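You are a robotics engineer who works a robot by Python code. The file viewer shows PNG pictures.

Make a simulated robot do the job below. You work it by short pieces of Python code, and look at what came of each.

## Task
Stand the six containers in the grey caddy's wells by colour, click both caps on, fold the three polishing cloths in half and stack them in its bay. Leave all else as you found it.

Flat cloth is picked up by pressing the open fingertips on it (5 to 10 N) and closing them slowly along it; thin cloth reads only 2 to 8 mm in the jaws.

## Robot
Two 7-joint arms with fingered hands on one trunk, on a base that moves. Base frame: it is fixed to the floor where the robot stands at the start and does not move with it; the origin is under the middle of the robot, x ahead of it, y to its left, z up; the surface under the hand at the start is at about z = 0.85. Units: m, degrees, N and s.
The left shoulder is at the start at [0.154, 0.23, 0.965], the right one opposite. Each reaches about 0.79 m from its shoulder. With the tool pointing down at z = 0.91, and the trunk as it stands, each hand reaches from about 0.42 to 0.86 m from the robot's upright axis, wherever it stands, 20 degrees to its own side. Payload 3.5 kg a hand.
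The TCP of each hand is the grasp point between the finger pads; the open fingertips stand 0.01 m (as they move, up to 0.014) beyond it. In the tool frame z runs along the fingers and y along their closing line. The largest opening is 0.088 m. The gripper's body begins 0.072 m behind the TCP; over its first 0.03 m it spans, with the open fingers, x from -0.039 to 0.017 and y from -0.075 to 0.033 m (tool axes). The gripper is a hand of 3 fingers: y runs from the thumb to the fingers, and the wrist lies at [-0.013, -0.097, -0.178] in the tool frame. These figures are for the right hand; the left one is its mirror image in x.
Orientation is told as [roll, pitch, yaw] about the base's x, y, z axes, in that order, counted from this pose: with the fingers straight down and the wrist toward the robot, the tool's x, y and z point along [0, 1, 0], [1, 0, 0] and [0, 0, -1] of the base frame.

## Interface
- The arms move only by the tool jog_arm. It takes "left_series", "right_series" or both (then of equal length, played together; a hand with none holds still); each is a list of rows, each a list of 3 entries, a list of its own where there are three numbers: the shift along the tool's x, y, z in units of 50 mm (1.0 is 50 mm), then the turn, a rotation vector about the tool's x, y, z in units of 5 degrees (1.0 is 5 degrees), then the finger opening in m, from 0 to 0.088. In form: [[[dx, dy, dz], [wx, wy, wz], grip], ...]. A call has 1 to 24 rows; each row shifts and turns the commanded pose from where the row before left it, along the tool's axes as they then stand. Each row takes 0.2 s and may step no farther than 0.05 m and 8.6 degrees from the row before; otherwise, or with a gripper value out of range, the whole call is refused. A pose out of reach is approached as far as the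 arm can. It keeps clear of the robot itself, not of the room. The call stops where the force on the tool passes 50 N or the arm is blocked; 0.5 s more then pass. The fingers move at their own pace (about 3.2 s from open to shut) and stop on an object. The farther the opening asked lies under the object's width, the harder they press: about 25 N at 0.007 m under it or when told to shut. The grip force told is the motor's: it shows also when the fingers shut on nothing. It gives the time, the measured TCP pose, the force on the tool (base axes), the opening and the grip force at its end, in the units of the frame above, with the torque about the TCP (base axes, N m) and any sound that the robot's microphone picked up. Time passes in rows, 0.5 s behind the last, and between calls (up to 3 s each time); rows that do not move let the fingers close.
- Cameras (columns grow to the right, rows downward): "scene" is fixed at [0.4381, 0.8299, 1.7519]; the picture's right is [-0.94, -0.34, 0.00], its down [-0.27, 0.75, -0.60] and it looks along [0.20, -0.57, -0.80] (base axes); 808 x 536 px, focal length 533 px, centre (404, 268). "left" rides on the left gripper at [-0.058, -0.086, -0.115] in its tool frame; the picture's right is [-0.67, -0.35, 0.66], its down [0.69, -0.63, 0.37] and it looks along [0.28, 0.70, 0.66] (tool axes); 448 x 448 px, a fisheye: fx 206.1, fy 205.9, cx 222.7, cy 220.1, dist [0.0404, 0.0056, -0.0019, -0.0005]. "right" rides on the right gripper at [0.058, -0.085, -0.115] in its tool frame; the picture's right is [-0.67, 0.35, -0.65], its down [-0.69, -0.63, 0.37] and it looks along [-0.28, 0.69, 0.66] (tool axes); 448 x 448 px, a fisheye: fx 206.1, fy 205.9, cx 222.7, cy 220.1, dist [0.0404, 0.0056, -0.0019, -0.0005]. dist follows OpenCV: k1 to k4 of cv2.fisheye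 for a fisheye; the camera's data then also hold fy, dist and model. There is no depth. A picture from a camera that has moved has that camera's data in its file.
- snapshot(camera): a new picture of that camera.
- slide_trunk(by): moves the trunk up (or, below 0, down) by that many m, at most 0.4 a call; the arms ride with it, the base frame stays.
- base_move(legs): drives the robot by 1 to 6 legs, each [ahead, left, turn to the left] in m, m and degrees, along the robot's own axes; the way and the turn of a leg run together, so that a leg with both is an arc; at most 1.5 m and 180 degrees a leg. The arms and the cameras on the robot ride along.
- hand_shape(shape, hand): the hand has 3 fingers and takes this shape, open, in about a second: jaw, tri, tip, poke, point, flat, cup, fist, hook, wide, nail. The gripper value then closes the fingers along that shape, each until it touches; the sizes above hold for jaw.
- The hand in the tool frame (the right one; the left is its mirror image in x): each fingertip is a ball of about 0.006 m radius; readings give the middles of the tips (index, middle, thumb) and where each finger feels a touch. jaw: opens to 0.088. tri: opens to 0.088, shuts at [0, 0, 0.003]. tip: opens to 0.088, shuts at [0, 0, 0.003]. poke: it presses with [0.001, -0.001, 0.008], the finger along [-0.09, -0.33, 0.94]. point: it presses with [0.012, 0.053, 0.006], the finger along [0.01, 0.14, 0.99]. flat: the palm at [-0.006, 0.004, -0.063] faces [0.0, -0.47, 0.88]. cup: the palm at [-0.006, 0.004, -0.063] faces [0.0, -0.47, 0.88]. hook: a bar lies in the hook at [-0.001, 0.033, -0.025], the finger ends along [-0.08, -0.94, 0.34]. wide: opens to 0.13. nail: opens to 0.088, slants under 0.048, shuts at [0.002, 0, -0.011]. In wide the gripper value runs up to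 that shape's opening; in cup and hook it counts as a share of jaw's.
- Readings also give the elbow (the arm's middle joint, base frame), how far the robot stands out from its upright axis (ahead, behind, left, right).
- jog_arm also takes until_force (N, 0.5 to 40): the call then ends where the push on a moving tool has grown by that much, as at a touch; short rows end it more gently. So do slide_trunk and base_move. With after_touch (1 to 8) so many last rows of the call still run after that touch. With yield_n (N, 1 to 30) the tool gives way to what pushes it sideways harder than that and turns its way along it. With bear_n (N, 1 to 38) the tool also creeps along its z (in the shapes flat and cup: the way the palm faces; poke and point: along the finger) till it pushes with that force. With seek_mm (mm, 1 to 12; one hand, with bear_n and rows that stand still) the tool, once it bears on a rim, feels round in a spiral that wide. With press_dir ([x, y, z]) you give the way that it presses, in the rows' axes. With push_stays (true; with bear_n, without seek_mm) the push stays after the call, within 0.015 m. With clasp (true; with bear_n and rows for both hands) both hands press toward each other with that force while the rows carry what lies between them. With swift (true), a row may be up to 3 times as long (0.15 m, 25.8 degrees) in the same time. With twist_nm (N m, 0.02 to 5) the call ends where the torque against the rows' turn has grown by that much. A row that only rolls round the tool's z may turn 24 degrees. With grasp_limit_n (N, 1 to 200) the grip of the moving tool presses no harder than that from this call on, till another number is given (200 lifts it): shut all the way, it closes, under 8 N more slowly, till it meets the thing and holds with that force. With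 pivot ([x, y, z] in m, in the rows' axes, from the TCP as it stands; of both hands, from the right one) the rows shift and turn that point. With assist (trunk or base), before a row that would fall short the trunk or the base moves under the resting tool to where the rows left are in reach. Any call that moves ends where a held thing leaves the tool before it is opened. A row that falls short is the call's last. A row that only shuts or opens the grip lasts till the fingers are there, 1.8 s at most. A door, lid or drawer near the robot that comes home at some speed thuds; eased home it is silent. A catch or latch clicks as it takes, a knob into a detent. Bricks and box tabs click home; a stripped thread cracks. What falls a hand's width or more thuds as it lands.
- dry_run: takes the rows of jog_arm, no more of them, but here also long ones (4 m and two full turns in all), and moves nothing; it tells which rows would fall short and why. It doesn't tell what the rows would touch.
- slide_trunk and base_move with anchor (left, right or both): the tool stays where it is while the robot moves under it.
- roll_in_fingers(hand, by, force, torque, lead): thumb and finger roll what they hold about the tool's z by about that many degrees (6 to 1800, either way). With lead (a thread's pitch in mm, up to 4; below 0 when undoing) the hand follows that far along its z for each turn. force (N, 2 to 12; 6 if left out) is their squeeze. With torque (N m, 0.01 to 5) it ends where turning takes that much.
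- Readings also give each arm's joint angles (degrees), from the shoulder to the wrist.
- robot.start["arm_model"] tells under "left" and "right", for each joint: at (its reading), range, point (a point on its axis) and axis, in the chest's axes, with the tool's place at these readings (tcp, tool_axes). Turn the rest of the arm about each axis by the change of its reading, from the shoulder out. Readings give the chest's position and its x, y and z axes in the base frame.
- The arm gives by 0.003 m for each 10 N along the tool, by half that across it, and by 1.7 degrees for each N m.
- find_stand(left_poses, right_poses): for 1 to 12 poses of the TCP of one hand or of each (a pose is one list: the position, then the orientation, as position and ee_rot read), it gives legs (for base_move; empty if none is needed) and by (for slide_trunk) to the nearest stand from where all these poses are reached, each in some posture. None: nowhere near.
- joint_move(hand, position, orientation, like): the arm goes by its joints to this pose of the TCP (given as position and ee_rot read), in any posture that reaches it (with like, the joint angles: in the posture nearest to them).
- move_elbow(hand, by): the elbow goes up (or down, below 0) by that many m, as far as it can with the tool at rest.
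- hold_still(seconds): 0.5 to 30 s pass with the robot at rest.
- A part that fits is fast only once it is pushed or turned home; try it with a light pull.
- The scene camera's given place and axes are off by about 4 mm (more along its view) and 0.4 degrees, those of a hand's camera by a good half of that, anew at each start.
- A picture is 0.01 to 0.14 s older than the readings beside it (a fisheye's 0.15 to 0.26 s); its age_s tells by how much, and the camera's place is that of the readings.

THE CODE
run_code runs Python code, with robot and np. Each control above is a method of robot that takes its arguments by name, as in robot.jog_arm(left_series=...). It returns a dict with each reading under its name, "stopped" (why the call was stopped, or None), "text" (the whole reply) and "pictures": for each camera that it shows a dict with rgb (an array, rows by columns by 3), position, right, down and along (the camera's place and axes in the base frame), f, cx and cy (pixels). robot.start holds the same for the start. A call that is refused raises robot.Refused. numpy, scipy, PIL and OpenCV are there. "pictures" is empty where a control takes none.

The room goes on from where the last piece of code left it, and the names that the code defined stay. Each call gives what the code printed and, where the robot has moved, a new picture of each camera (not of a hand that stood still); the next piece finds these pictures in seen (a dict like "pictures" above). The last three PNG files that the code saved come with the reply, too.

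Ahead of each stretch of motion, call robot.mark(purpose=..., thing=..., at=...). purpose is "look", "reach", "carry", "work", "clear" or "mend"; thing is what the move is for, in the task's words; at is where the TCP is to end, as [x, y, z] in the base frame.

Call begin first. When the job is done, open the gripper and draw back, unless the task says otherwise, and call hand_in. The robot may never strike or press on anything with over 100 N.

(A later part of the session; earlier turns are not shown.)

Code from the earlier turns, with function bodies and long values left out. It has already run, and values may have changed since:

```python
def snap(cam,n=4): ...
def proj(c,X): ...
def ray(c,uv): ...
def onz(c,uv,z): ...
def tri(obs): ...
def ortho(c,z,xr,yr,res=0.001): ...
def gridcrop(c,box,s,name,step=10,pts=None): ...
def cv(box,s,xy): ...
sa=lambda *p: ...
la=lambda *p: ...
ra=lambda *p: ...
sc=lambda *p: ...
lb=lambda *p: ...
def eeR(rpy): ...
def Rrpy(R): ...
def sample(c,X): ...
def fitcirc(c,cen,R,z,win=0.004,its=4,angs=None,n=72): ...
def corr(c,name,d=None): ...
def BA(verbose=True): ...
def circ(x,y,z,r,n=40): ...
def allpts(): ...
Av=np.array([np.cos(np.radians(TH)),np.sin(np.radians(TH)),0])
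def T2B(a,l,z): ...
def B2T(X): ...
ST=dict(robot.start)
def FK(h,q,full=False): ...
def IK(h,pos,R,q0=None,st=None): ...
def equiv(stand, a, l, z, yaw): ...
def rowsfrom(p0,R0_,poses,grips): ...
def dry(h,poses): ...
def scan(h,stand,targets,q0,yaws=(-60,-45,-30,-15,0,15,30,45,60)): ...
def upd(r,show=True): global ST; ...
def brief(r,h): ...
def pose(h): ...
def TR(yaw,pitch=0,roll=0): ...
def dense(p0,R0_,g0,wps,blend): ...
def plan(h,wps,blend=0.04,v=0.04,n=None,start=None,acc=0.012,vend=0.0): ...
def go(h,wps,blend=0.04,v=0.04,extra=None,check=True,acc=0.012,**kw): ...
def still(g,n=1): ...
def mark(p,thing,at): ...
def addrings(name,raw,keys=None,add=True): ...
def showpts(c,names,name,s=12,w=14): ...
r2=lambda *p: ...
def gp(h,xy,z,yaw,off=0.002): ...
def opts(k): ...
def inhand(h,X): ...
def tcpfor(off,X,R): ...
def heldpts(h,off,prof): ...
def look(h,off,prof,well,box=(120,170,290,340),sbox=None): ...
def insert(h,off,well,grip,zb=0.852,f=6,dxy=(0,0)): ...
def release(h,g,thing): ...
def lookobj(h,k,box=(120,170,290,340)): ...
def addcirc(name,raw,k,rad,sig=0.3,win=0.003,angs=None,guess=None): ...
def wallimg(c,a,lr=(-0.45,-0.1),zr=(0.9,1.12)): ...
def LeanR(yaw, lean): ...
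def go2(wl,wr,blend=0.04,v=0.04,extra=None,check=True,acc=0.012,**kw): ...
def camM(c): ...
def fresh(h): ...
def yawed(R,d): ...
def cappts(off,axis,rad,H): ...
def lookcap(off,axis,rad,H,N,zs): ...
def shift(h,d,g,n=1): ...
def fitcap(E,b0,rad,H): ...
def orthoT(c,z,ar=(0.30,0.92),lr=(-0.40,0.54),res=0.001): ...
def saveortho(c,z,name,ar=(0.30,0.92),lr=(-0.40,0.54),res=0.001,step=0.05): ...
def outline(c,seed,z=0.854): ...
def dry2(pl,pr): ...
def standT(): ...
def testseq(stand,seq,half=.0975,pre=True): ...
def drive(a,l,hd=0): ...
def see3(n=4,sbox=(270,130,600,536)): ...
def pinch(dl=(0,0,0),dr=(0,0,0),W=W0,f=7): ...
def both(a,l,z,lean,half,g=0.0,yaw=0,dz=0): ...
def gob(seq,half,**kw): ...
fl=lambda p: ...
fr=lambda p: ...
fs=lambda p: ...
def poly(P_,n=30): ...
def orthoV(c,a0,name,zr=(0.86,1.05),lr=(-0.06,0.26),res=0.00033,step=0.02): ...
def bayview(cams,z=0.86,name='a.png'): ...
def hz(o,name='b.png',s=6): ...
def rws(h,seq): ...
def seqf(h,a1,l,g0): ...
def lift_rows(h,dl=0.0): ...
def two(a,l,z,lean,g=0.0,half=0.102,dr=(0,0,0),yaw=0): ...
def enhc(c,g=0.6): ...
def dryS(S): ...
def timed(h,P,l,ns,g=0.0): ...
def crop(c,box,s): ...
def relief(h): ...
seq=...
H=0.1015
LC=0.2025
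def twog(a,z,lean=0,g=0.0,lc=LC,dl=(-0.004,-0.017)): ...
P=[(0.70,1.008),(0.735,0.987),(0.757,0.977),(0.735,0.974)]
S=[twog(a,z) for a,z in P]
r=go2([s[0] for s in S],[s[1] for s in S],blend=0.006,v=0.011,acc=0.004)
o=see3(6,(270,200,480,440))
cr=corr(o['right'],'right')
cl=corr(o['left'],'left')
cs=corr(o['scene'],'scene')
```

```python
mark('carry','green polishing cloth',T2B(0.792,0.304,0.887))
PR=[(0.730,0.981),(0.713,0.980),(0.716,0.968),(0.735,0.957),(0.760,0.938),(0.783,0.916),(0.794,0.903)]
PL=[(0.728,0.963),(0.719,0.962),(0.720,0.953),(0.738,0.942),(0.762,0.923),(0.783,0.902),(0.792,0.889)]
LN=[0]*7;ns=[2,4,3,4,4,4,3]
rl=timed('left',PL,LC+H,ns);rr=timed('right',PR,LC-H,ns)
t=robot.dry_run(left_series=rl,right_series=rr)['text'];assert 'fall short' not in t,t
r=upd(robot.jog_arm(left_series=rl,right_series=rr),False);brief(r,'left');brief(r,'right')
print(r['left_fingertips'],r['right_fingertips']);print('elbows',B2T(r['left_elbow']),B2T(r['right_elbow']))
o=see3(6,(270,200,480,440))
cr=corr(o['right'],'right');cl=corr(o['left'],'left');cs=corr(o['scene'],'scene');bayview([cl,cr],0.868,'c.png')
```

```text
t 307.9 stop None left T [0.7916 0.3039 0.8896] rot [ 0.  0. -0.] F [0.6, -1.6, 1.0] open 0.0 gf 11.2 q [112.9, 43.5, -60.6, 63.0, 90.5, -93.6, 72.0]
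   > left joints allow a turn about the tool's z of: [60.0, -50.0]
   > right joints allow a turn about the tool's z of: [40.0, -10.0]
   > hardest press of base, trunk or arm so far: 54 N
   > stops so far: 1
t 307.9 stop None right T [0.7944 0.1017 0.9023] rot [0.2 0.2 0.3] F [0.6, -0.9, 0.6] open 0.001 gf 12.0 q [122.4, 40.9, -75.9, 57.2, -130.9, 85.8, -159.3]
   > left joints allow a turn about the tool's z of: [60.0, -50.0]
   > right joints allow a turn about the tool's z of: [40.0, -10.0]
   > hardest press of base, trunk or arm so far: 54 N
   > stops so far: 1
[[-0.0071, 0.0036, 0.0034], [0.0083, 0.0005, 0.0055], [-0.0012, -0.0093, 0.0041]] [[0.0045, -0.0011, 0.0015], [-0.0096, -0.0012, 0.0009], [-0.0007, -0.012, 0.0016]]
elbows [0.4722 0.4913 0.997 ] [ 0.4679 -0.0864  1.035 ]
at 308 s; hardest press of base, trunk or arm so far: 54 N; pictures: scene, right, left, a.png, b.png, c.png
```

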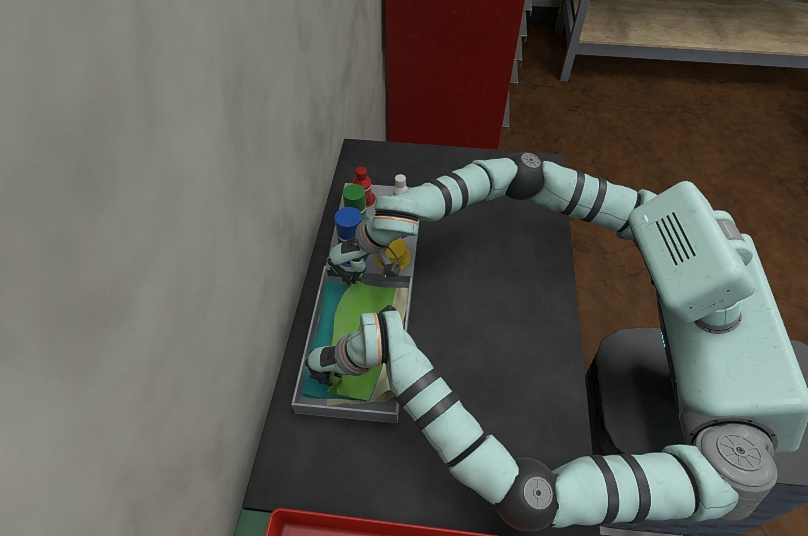

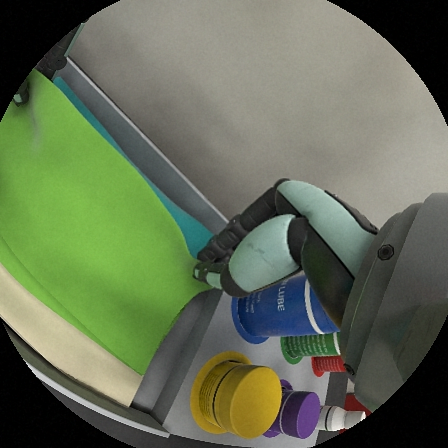

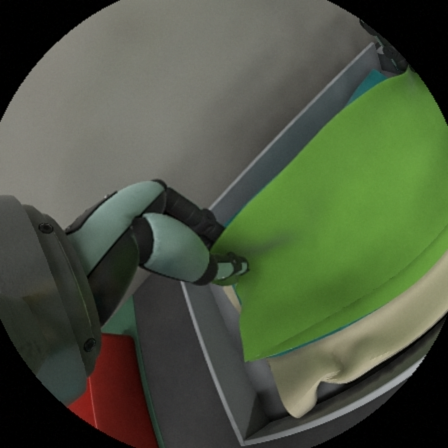

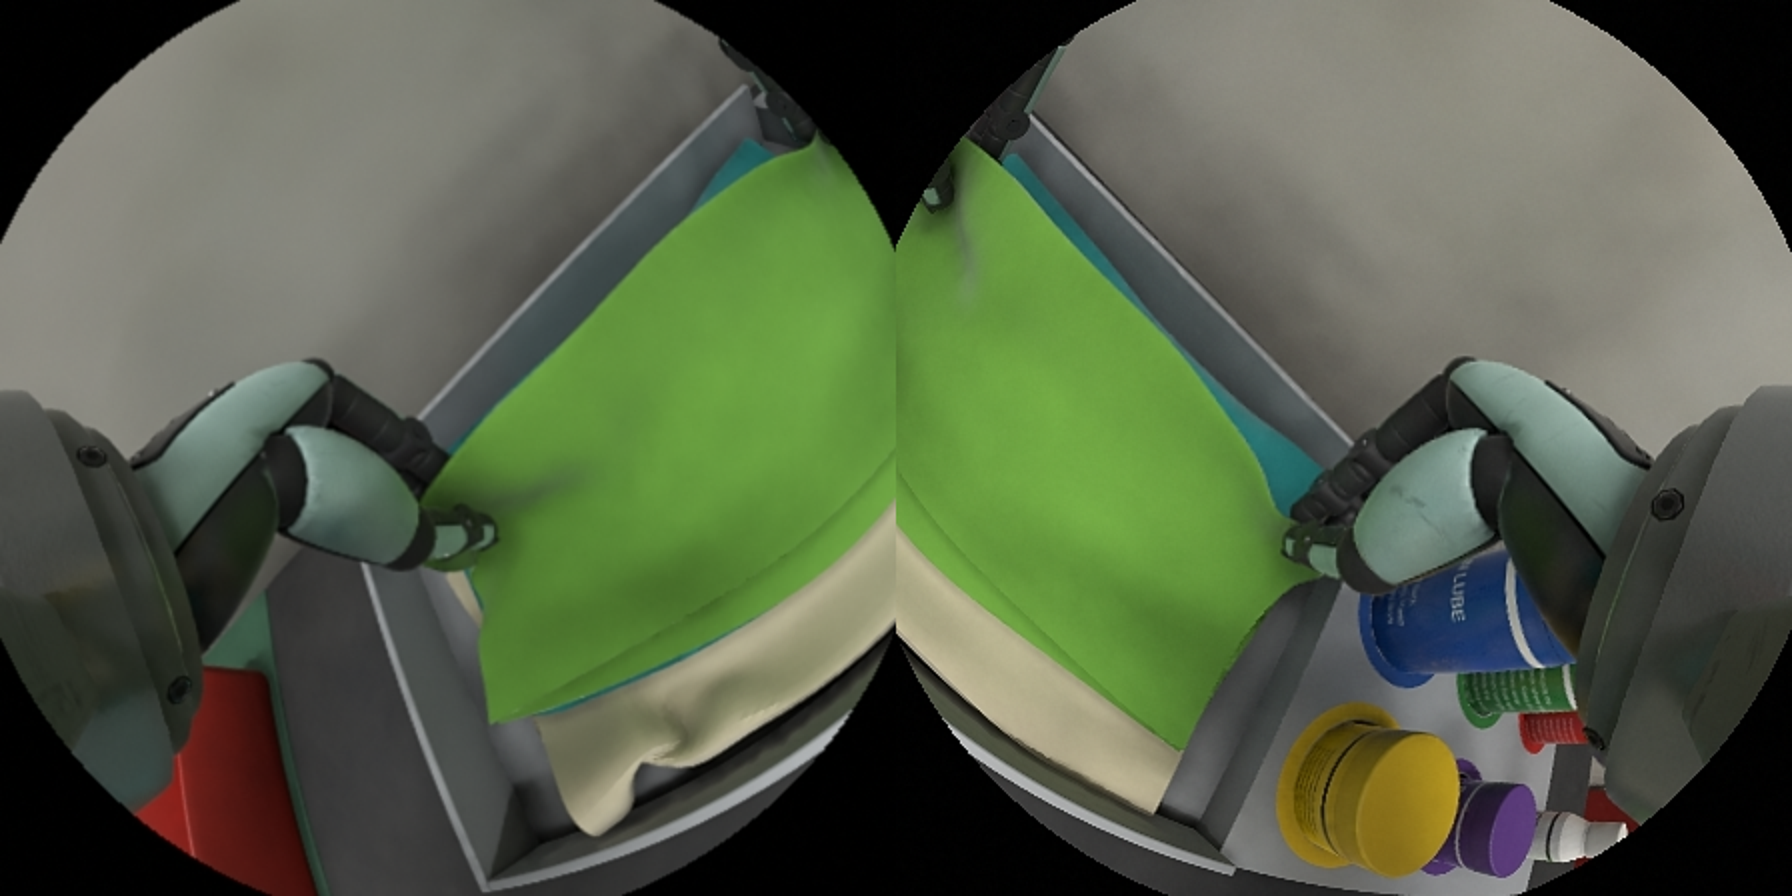

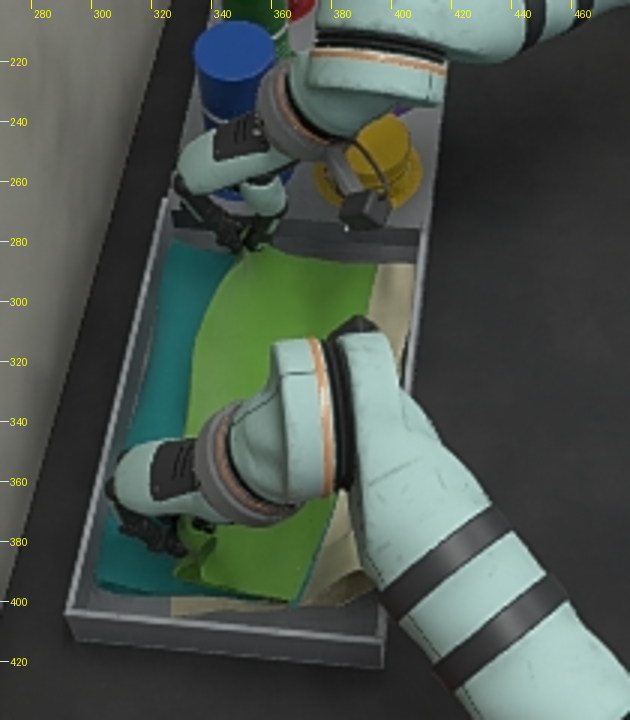

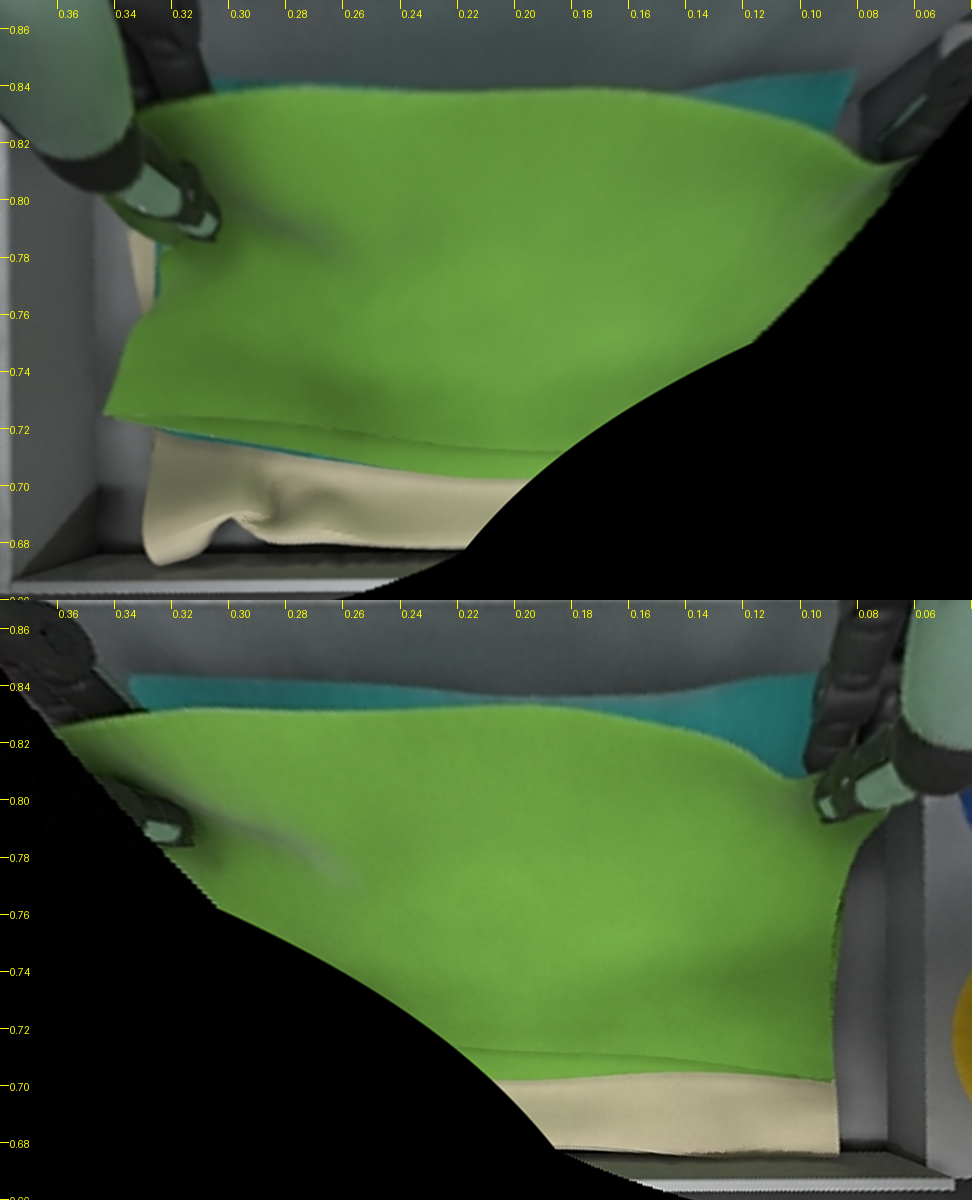

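```python
mark('clear','green polishing cloth',T2B(0.80,0.304,0.892))
rl=shift('left',Av*0.006+np.array([0,0,0.001]),0.0,2)+still(0.024)
rr=shift('right',Av*0.008+np.array([0,0,-0.004]),0.0,2)+still(0.022)
r=upd(robot.jog_arm(left_series=rl,right_series=rr),False);brief(r,'left');brief(r,'right')
print('elbows',B2T(r['left_elbow']),B2T(r['right_elbow']))
o=see3(6,(270,200,480,440))
cr=corr(o['right'],'right');cl=corr(o['left'],'left');cs=corr(o['scene'],'scene');bayview([cl,cr],0.868,'c.png')
```

```text
t 309.2 stop None left T [0.7975 0.3042 0.8902] rot [-0.1 -0.1 -0. ] F [0.8, -2.3, 0.3] open 0.0257 gf 0.1 q [113.2, 42.4, -60.4, 60.4, 90.1, -92.8, 70.2]
   > left joints allow a turn about the tool's z of: [60.0, -50.0]
   > right joints allow a turn about the tool's z of: [40.0, -10.0]
   > hardest press of base, trunk or arm so far: 54 N
   > stops so far: 1
t 309.2 stop None right T [0.8024 0.1017 0.8984] rot [0.2 0.1 0.3] F [-0.1, -1.6, -1.0] open 0.0208 gf 0.0 q [122.1, 39.3, -75.8, 53.7, -130.4, 84.6, -160.7]
   > left joints allow a turn about the tool's z of: [60.0, -50.0]
   > right joints allow a turn about the tool's z of: [40.0, -10.0]
   > hardest press of base, trunk or arm so far: 54 N
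   > stops so far: 1
elbows [0.4728 0.485  0.998 ] [ 0.4698 -0.0787  1.032 ]
at 309 s; hardest press of base, trunk or arm so far: 54 N; pictures: scene, right, left, a.png, b.png, c.png
```

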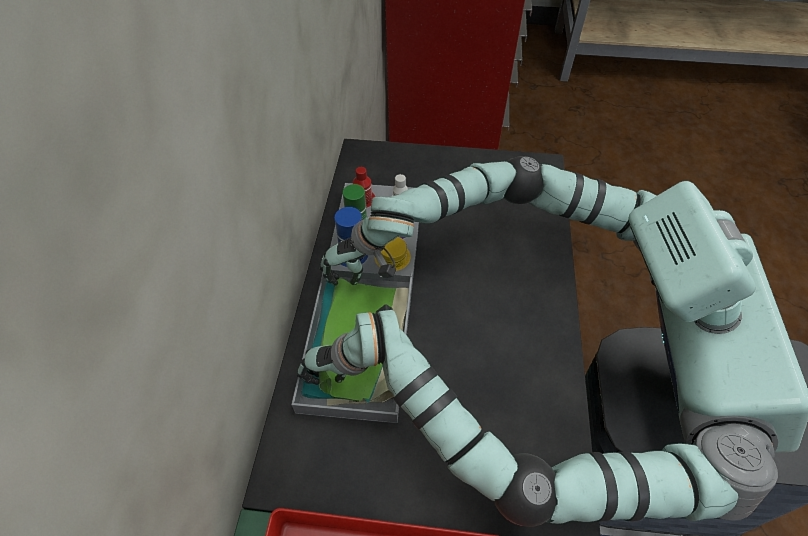

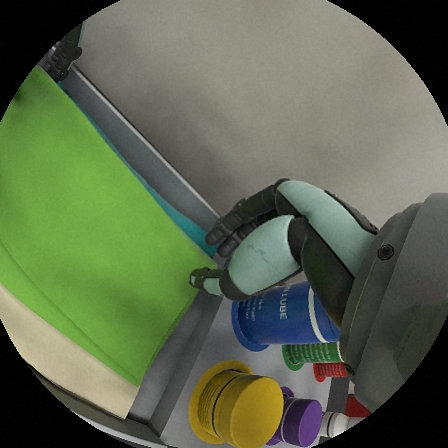

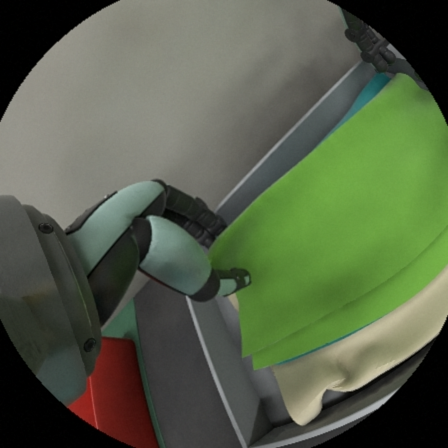

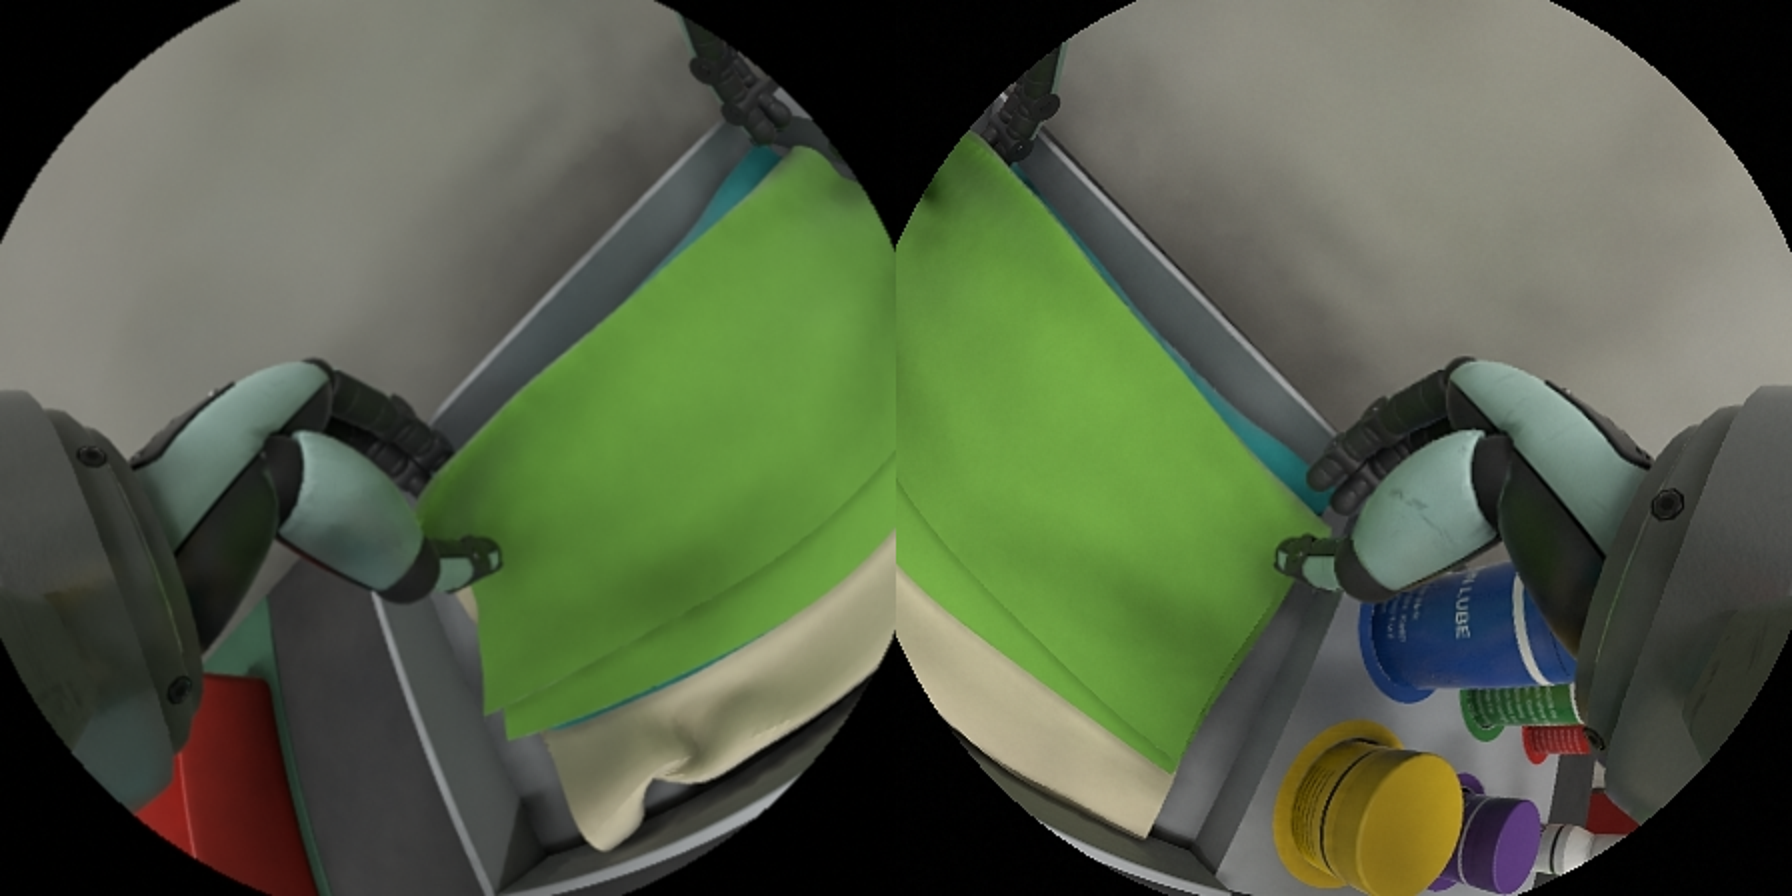

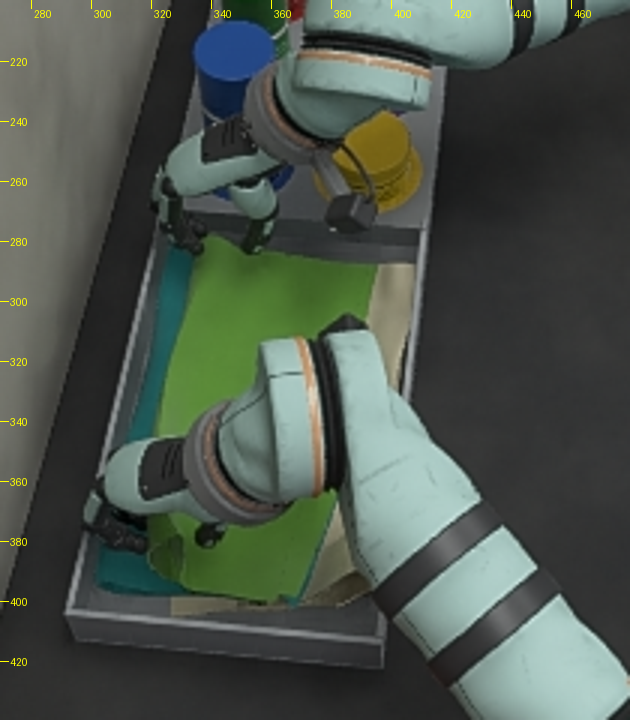

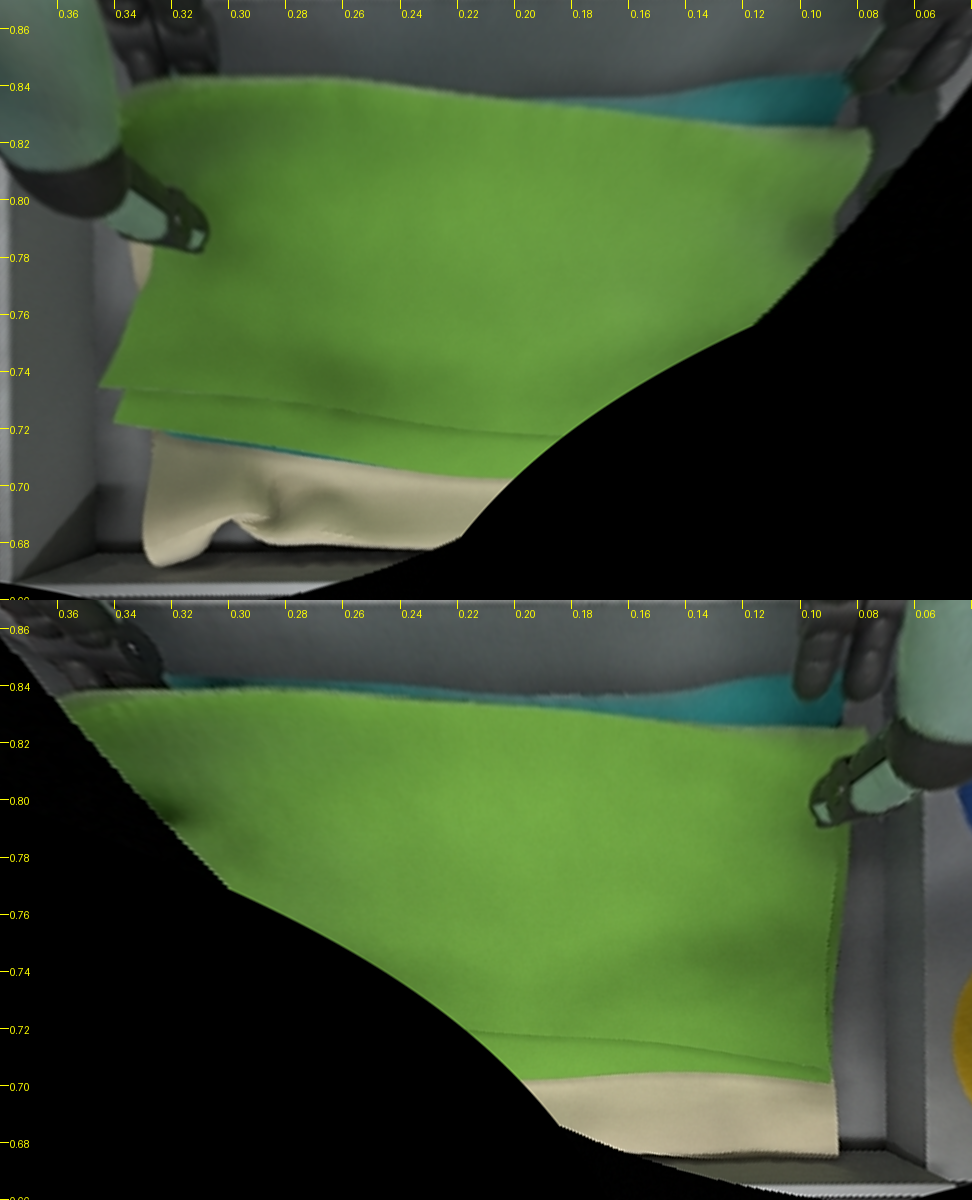

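```python
o=see3(4)
for h in('left','right'):
    p,R=pose(h);print(h,B2T(p),ST[h+'_opening'],B2T(ST[h+'_elbow']),[np.round(B2T(t),3) for t in ST[h+'_fingertips']] if not isinstance(ST[h+'_fingertips'],dict) else ST[h+'_fingertips'])
```

```text
left [0.7975 0.3042 0.8902] 0.0257 [0.4728 0.485  0.998 ] [array([-0.001,  0.018,  0.003]), array([0.013, 0.016, 0.004]), array([-0.005, -0.018,  0.002])]
right [0.8024 0.1017 0.8984] 0.0208 [ 0.4698 -0.0787  1.032 ] [array([0.009, 0.016, 0.004]), array([-0.005,  0.019,  0.004]), array([-0.004, -0.018,  0.003])]
at 309 s; hardest press of base, trunk or arm so far: 54 N; pictures: a.png, b.png
```

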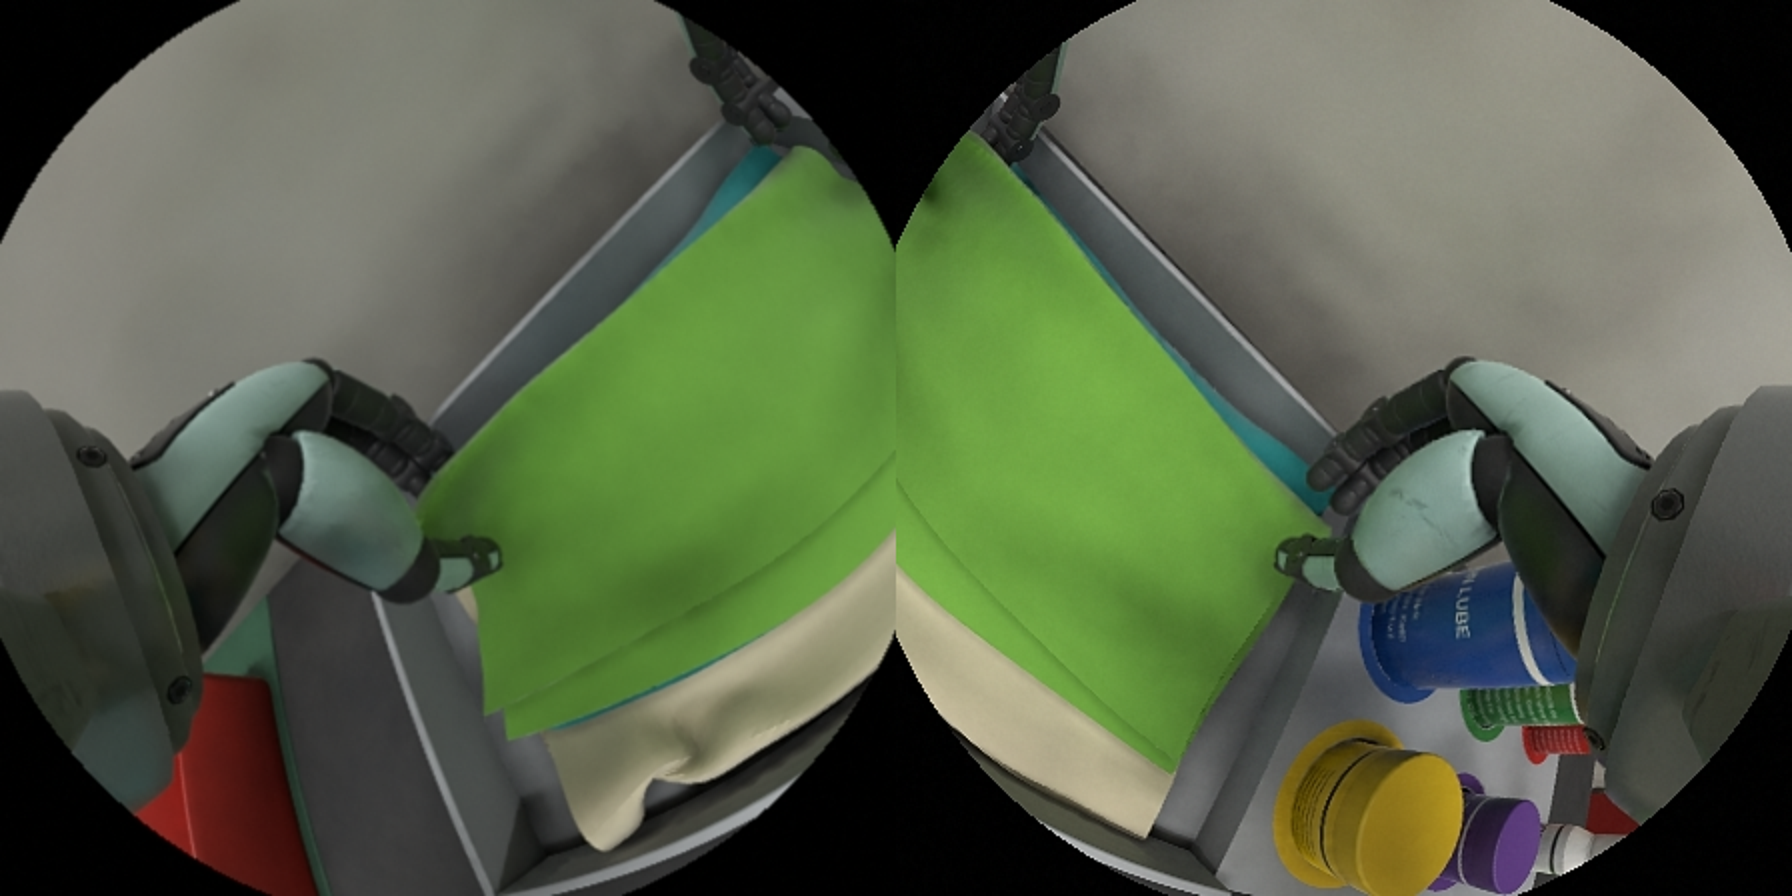

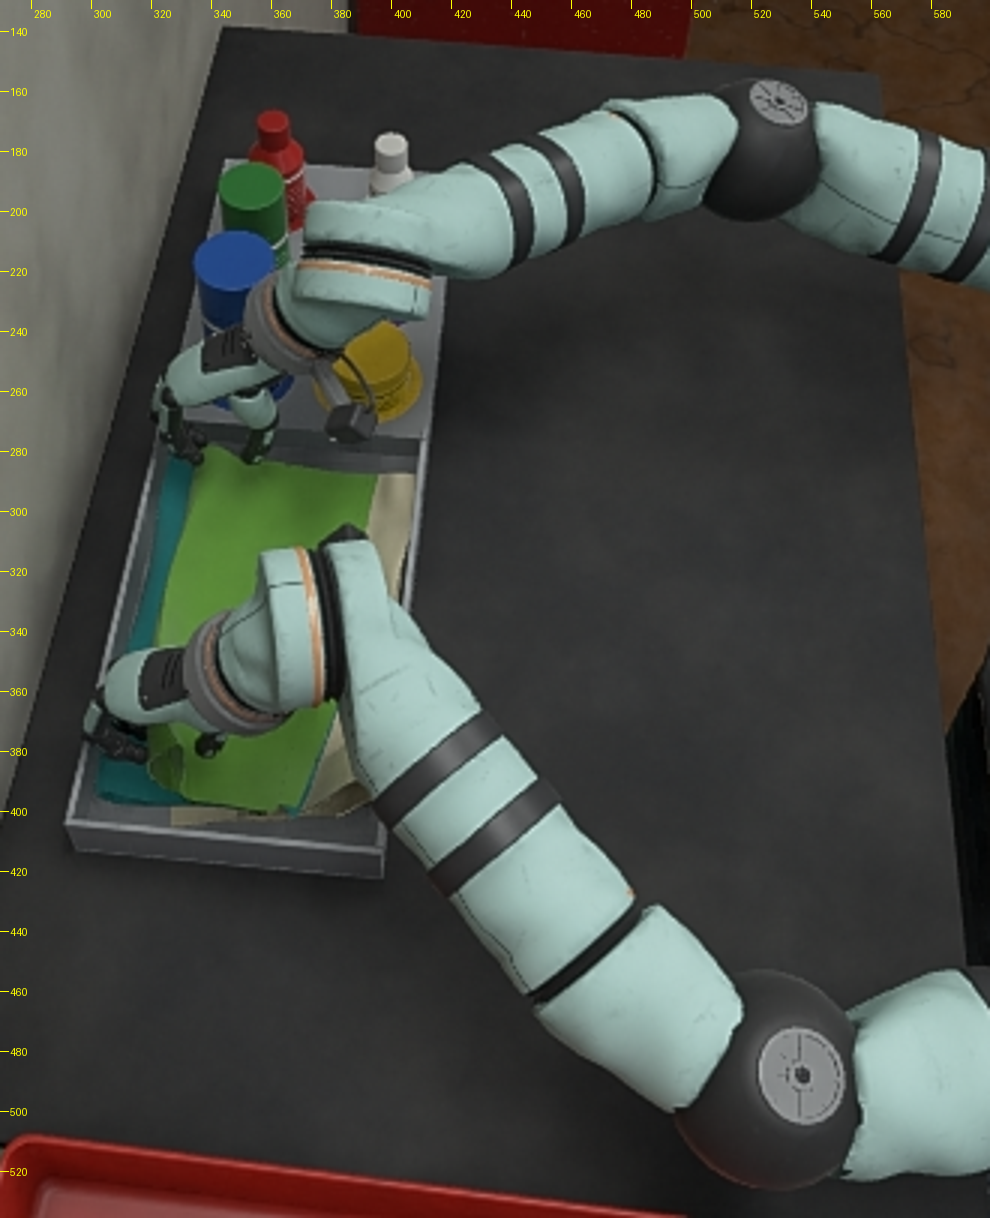

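```python
R0_=LeanR(0,0)
wl=[(T2B(0.810,0.304,0.906),R0_,0.026),(T2B(0.812,0.304,0.945),R0_,0.026),(T2B(0.74,0.304,1.0),R0_,0.04)]
wr=[(T2B(0.811,0.104,0.914),R0_,0.021),(T2B(0.812,0.106,0.950),R0_,0.021),(T2B(0.74,0.106,1.0),R0_,0.04)]
mark('clear','polishing cloths',wl[-1][0])
r=go2(wl,wr,blend=0.02,v=0.02,acc=0.005)
print(r['stopped'],B2T(r['left_elbow']),B2T(r['right_elbow']))
o=see3(4)
```

```text
t 312.1 stop None left T [0.7405 0.3034 1.0013] rot [ 0.2  0.2 -0. ] F [0.5, -1.2, 0.3] open 0.0396 gf 0.1 q [123.1, 47.6, -57.4, 68.1, 104.3, -111.6, 81.0]
   > left joints allow a turn about the tool's z of: [70.0, -60.0]
   > right joints allow a turn about the tool's z of: [60.0, -10.0]
   > hardest press of base, trunk or arm so far: 54 N
   > stops so far: 1
t 312.1 stop None right T [0.7399 0.1057 1.0006] rot [0.2 0.1 0.3] F [2.2, -1.1, -1.9] open 0.0383 gf 0.1 q [132.9, 46.7, -75.9, 65.7, -130.0, 99.0, -161.5]
   > left joints allow a turn about the tool's z of: [70.0, -60.0]
   > right joints allow a turn about the tool's z of: [60.0, -10.0]
   > hardest press of base, trunk or arm so far: 54 N
   > stops so far: 1
   rows 12 err [ 0.0006 -0.0005  0.0013] [-0.0001 -0.0003  0.0006]
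None [0.4574 0.498  1.054 ] [ 0.4454 -0.1025  1.092 ]
at 312 s; hardest press of base, trunk or arm so far: 54 N; pictures: scene, right, left, a.png, b.png
```

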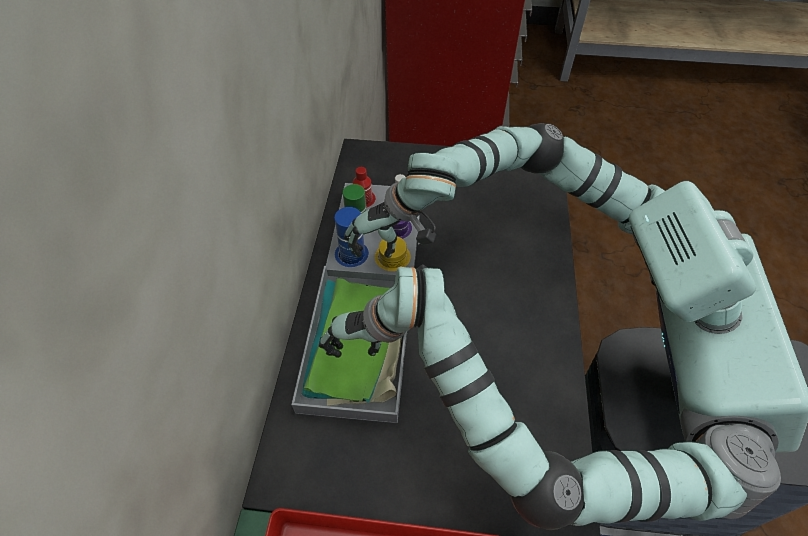

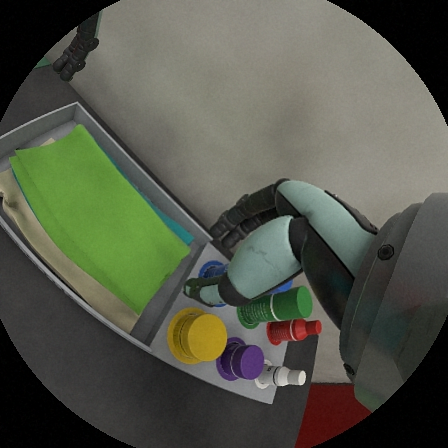

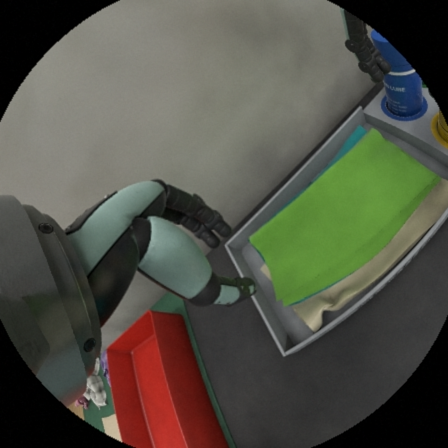

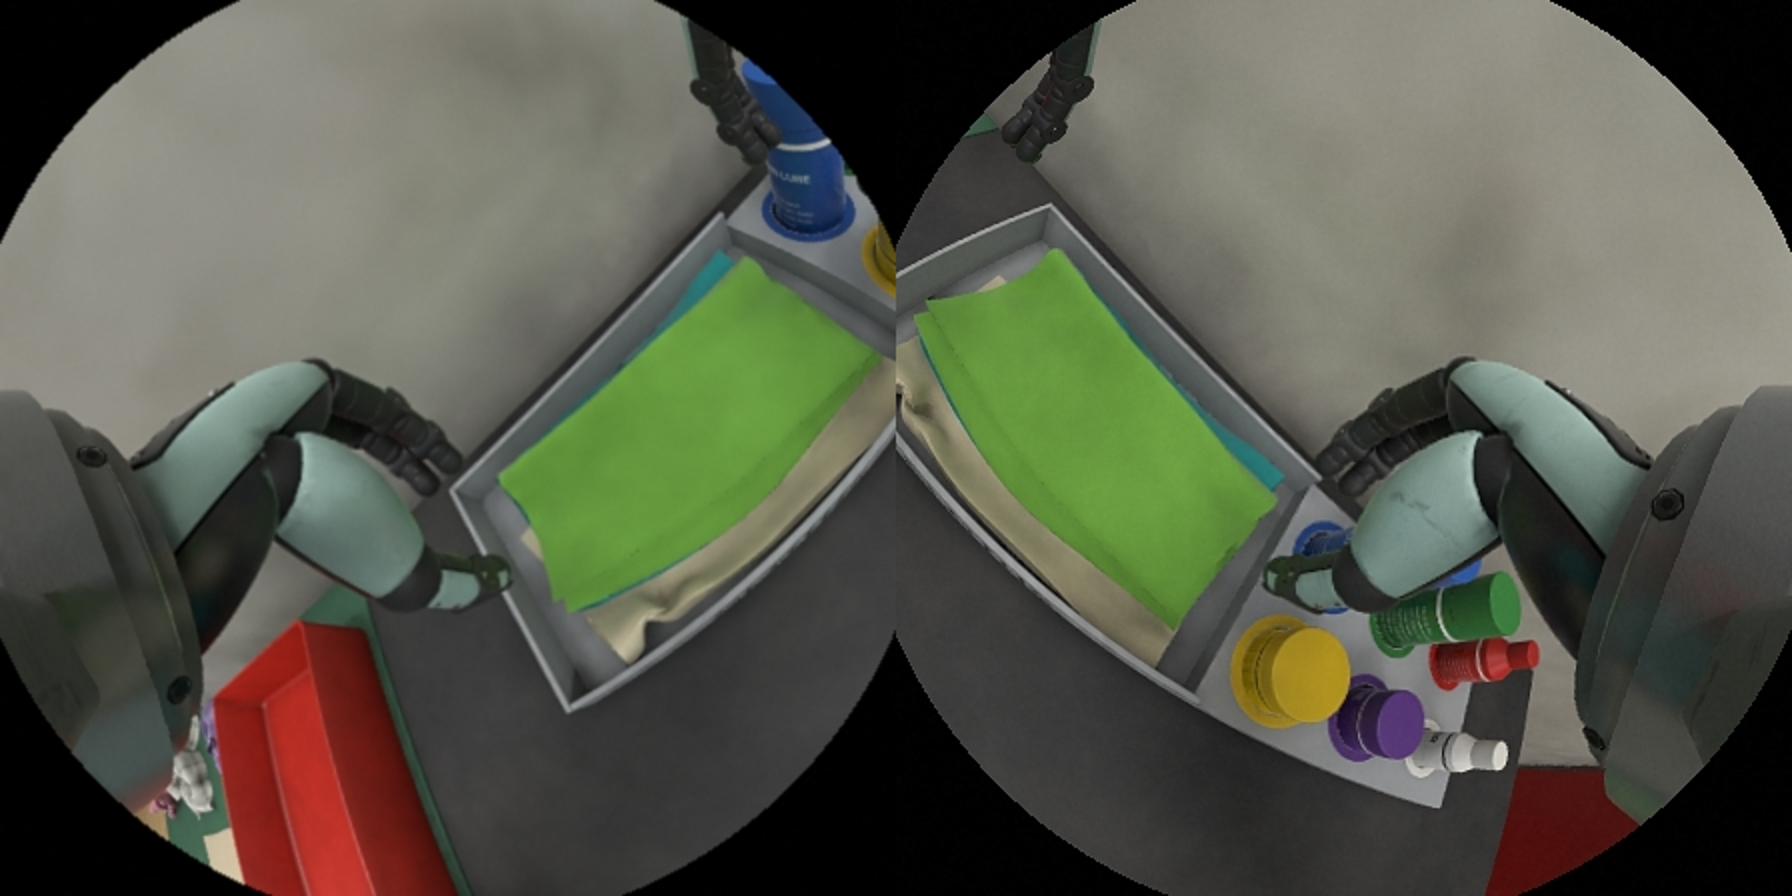

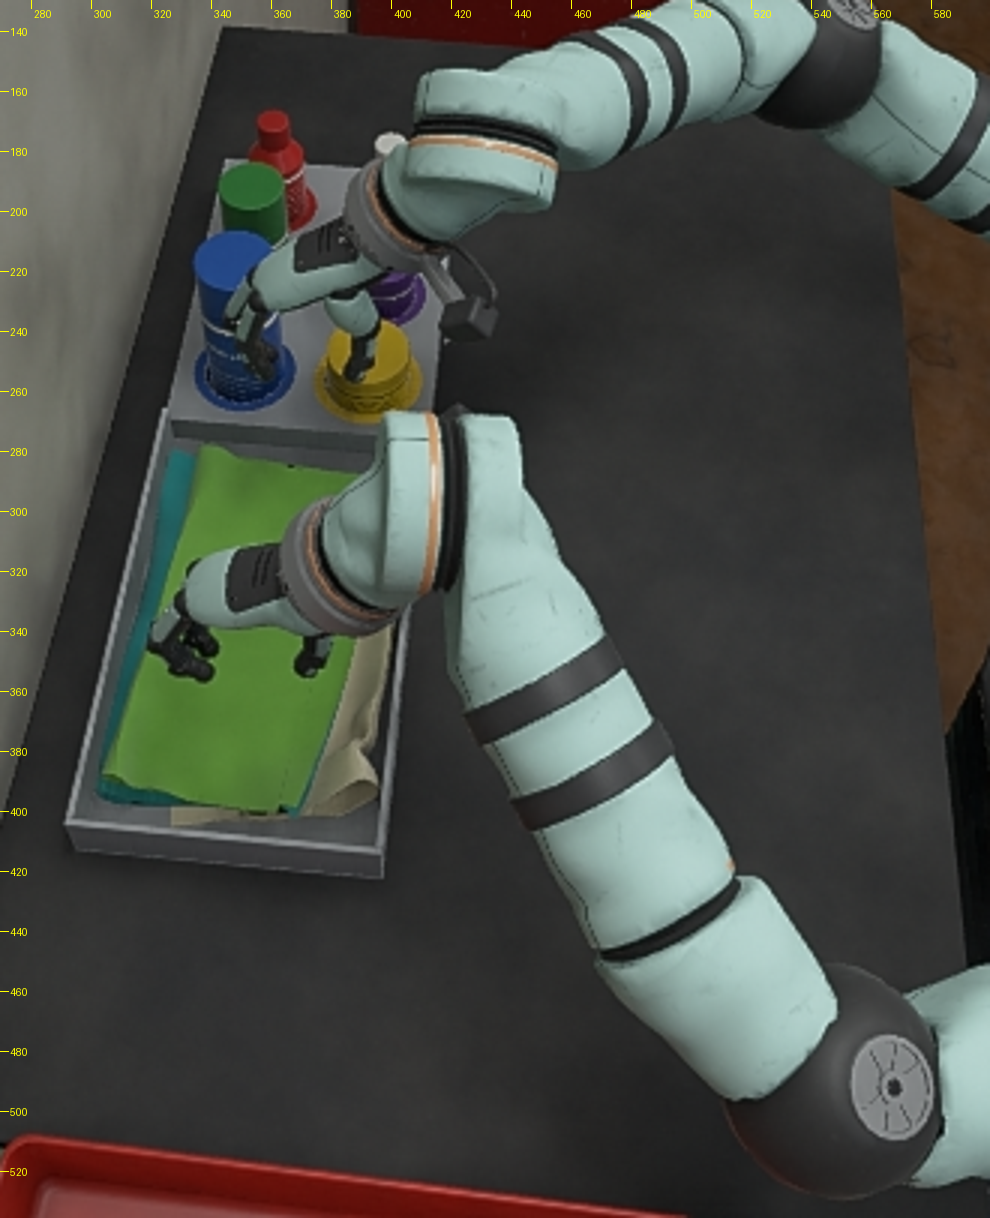

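```python
cl=corr(o['left'],'left');cr=corr(o['right'],'right');cs=corr(o['scene'],'scene')
bayview([cl,cr],0.868,'a.png')
gridcrop(o['scene'],(285,255,425,430),6,'b.png',step=10)
```

```text
at 312 s; hardest press of base, trunk or arm so far: 54 N; pictures: a.png, b.png
```

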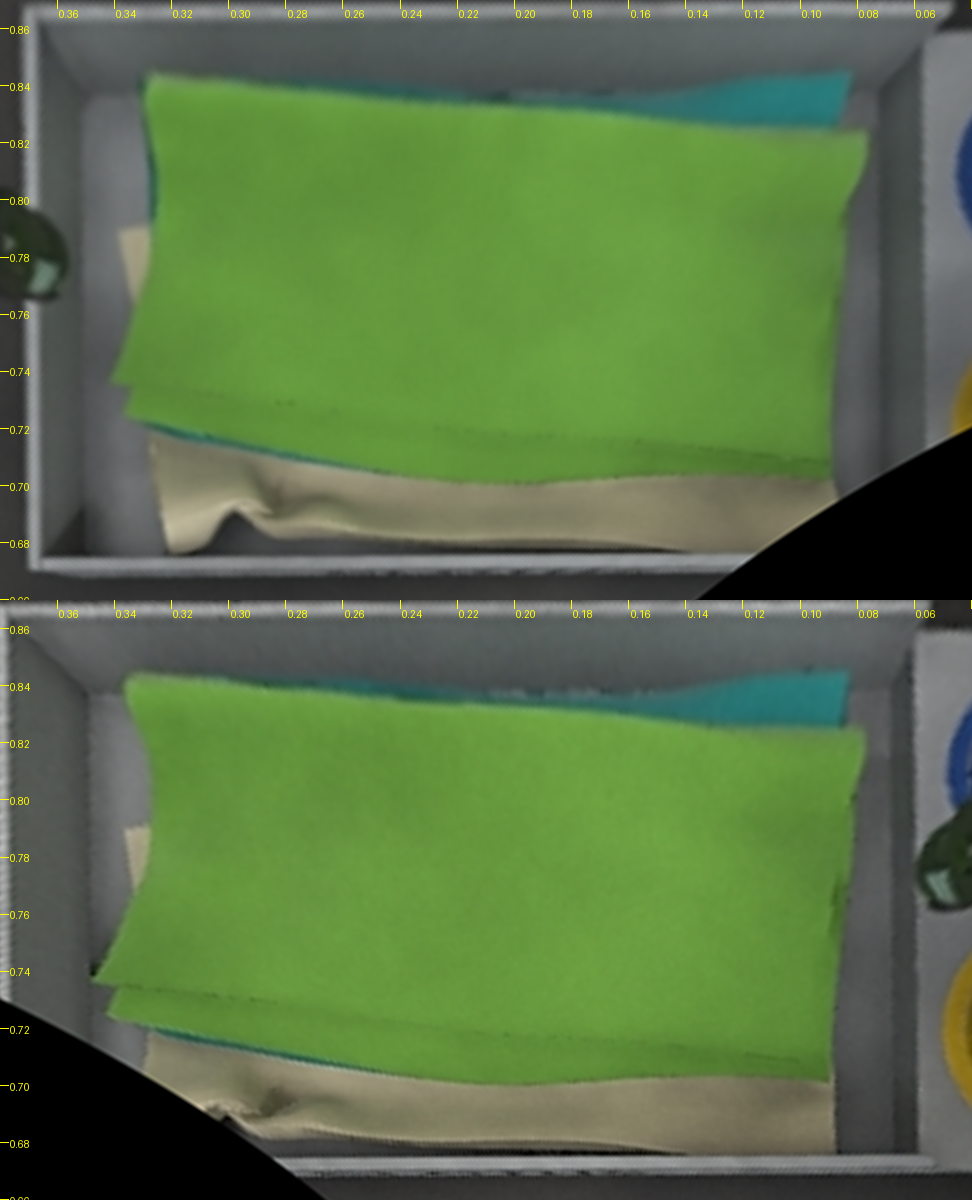

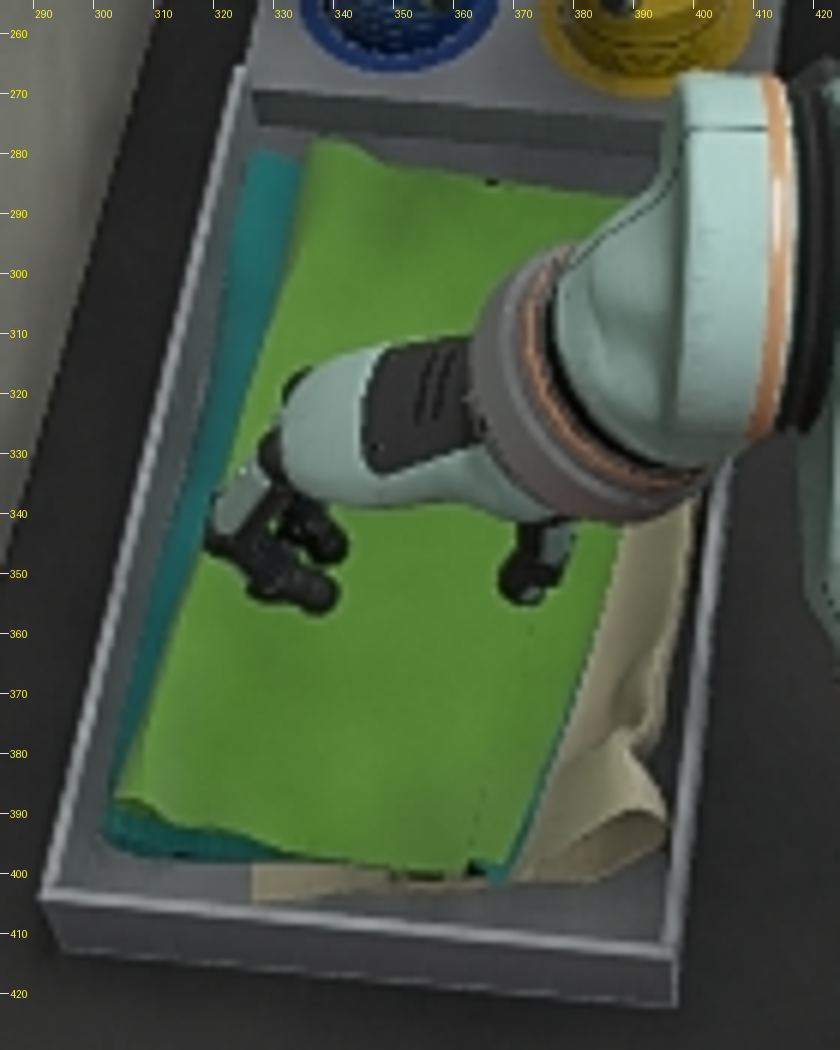

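```python
o=see3(8)
gridcrop(o['left'],(270,270,370,350),10,'a.png',step=10)
gridcrop(o['scene'],(350,360,410,420),14,'b.png',step=5)
gridcrop(o['right'],(0,160,60,240),12,'c.png',step=10)
```

```text
at 312 s; hardest press of base, trunk or arm so far: 54 N; pictures: a.png, b.png, c.png
```

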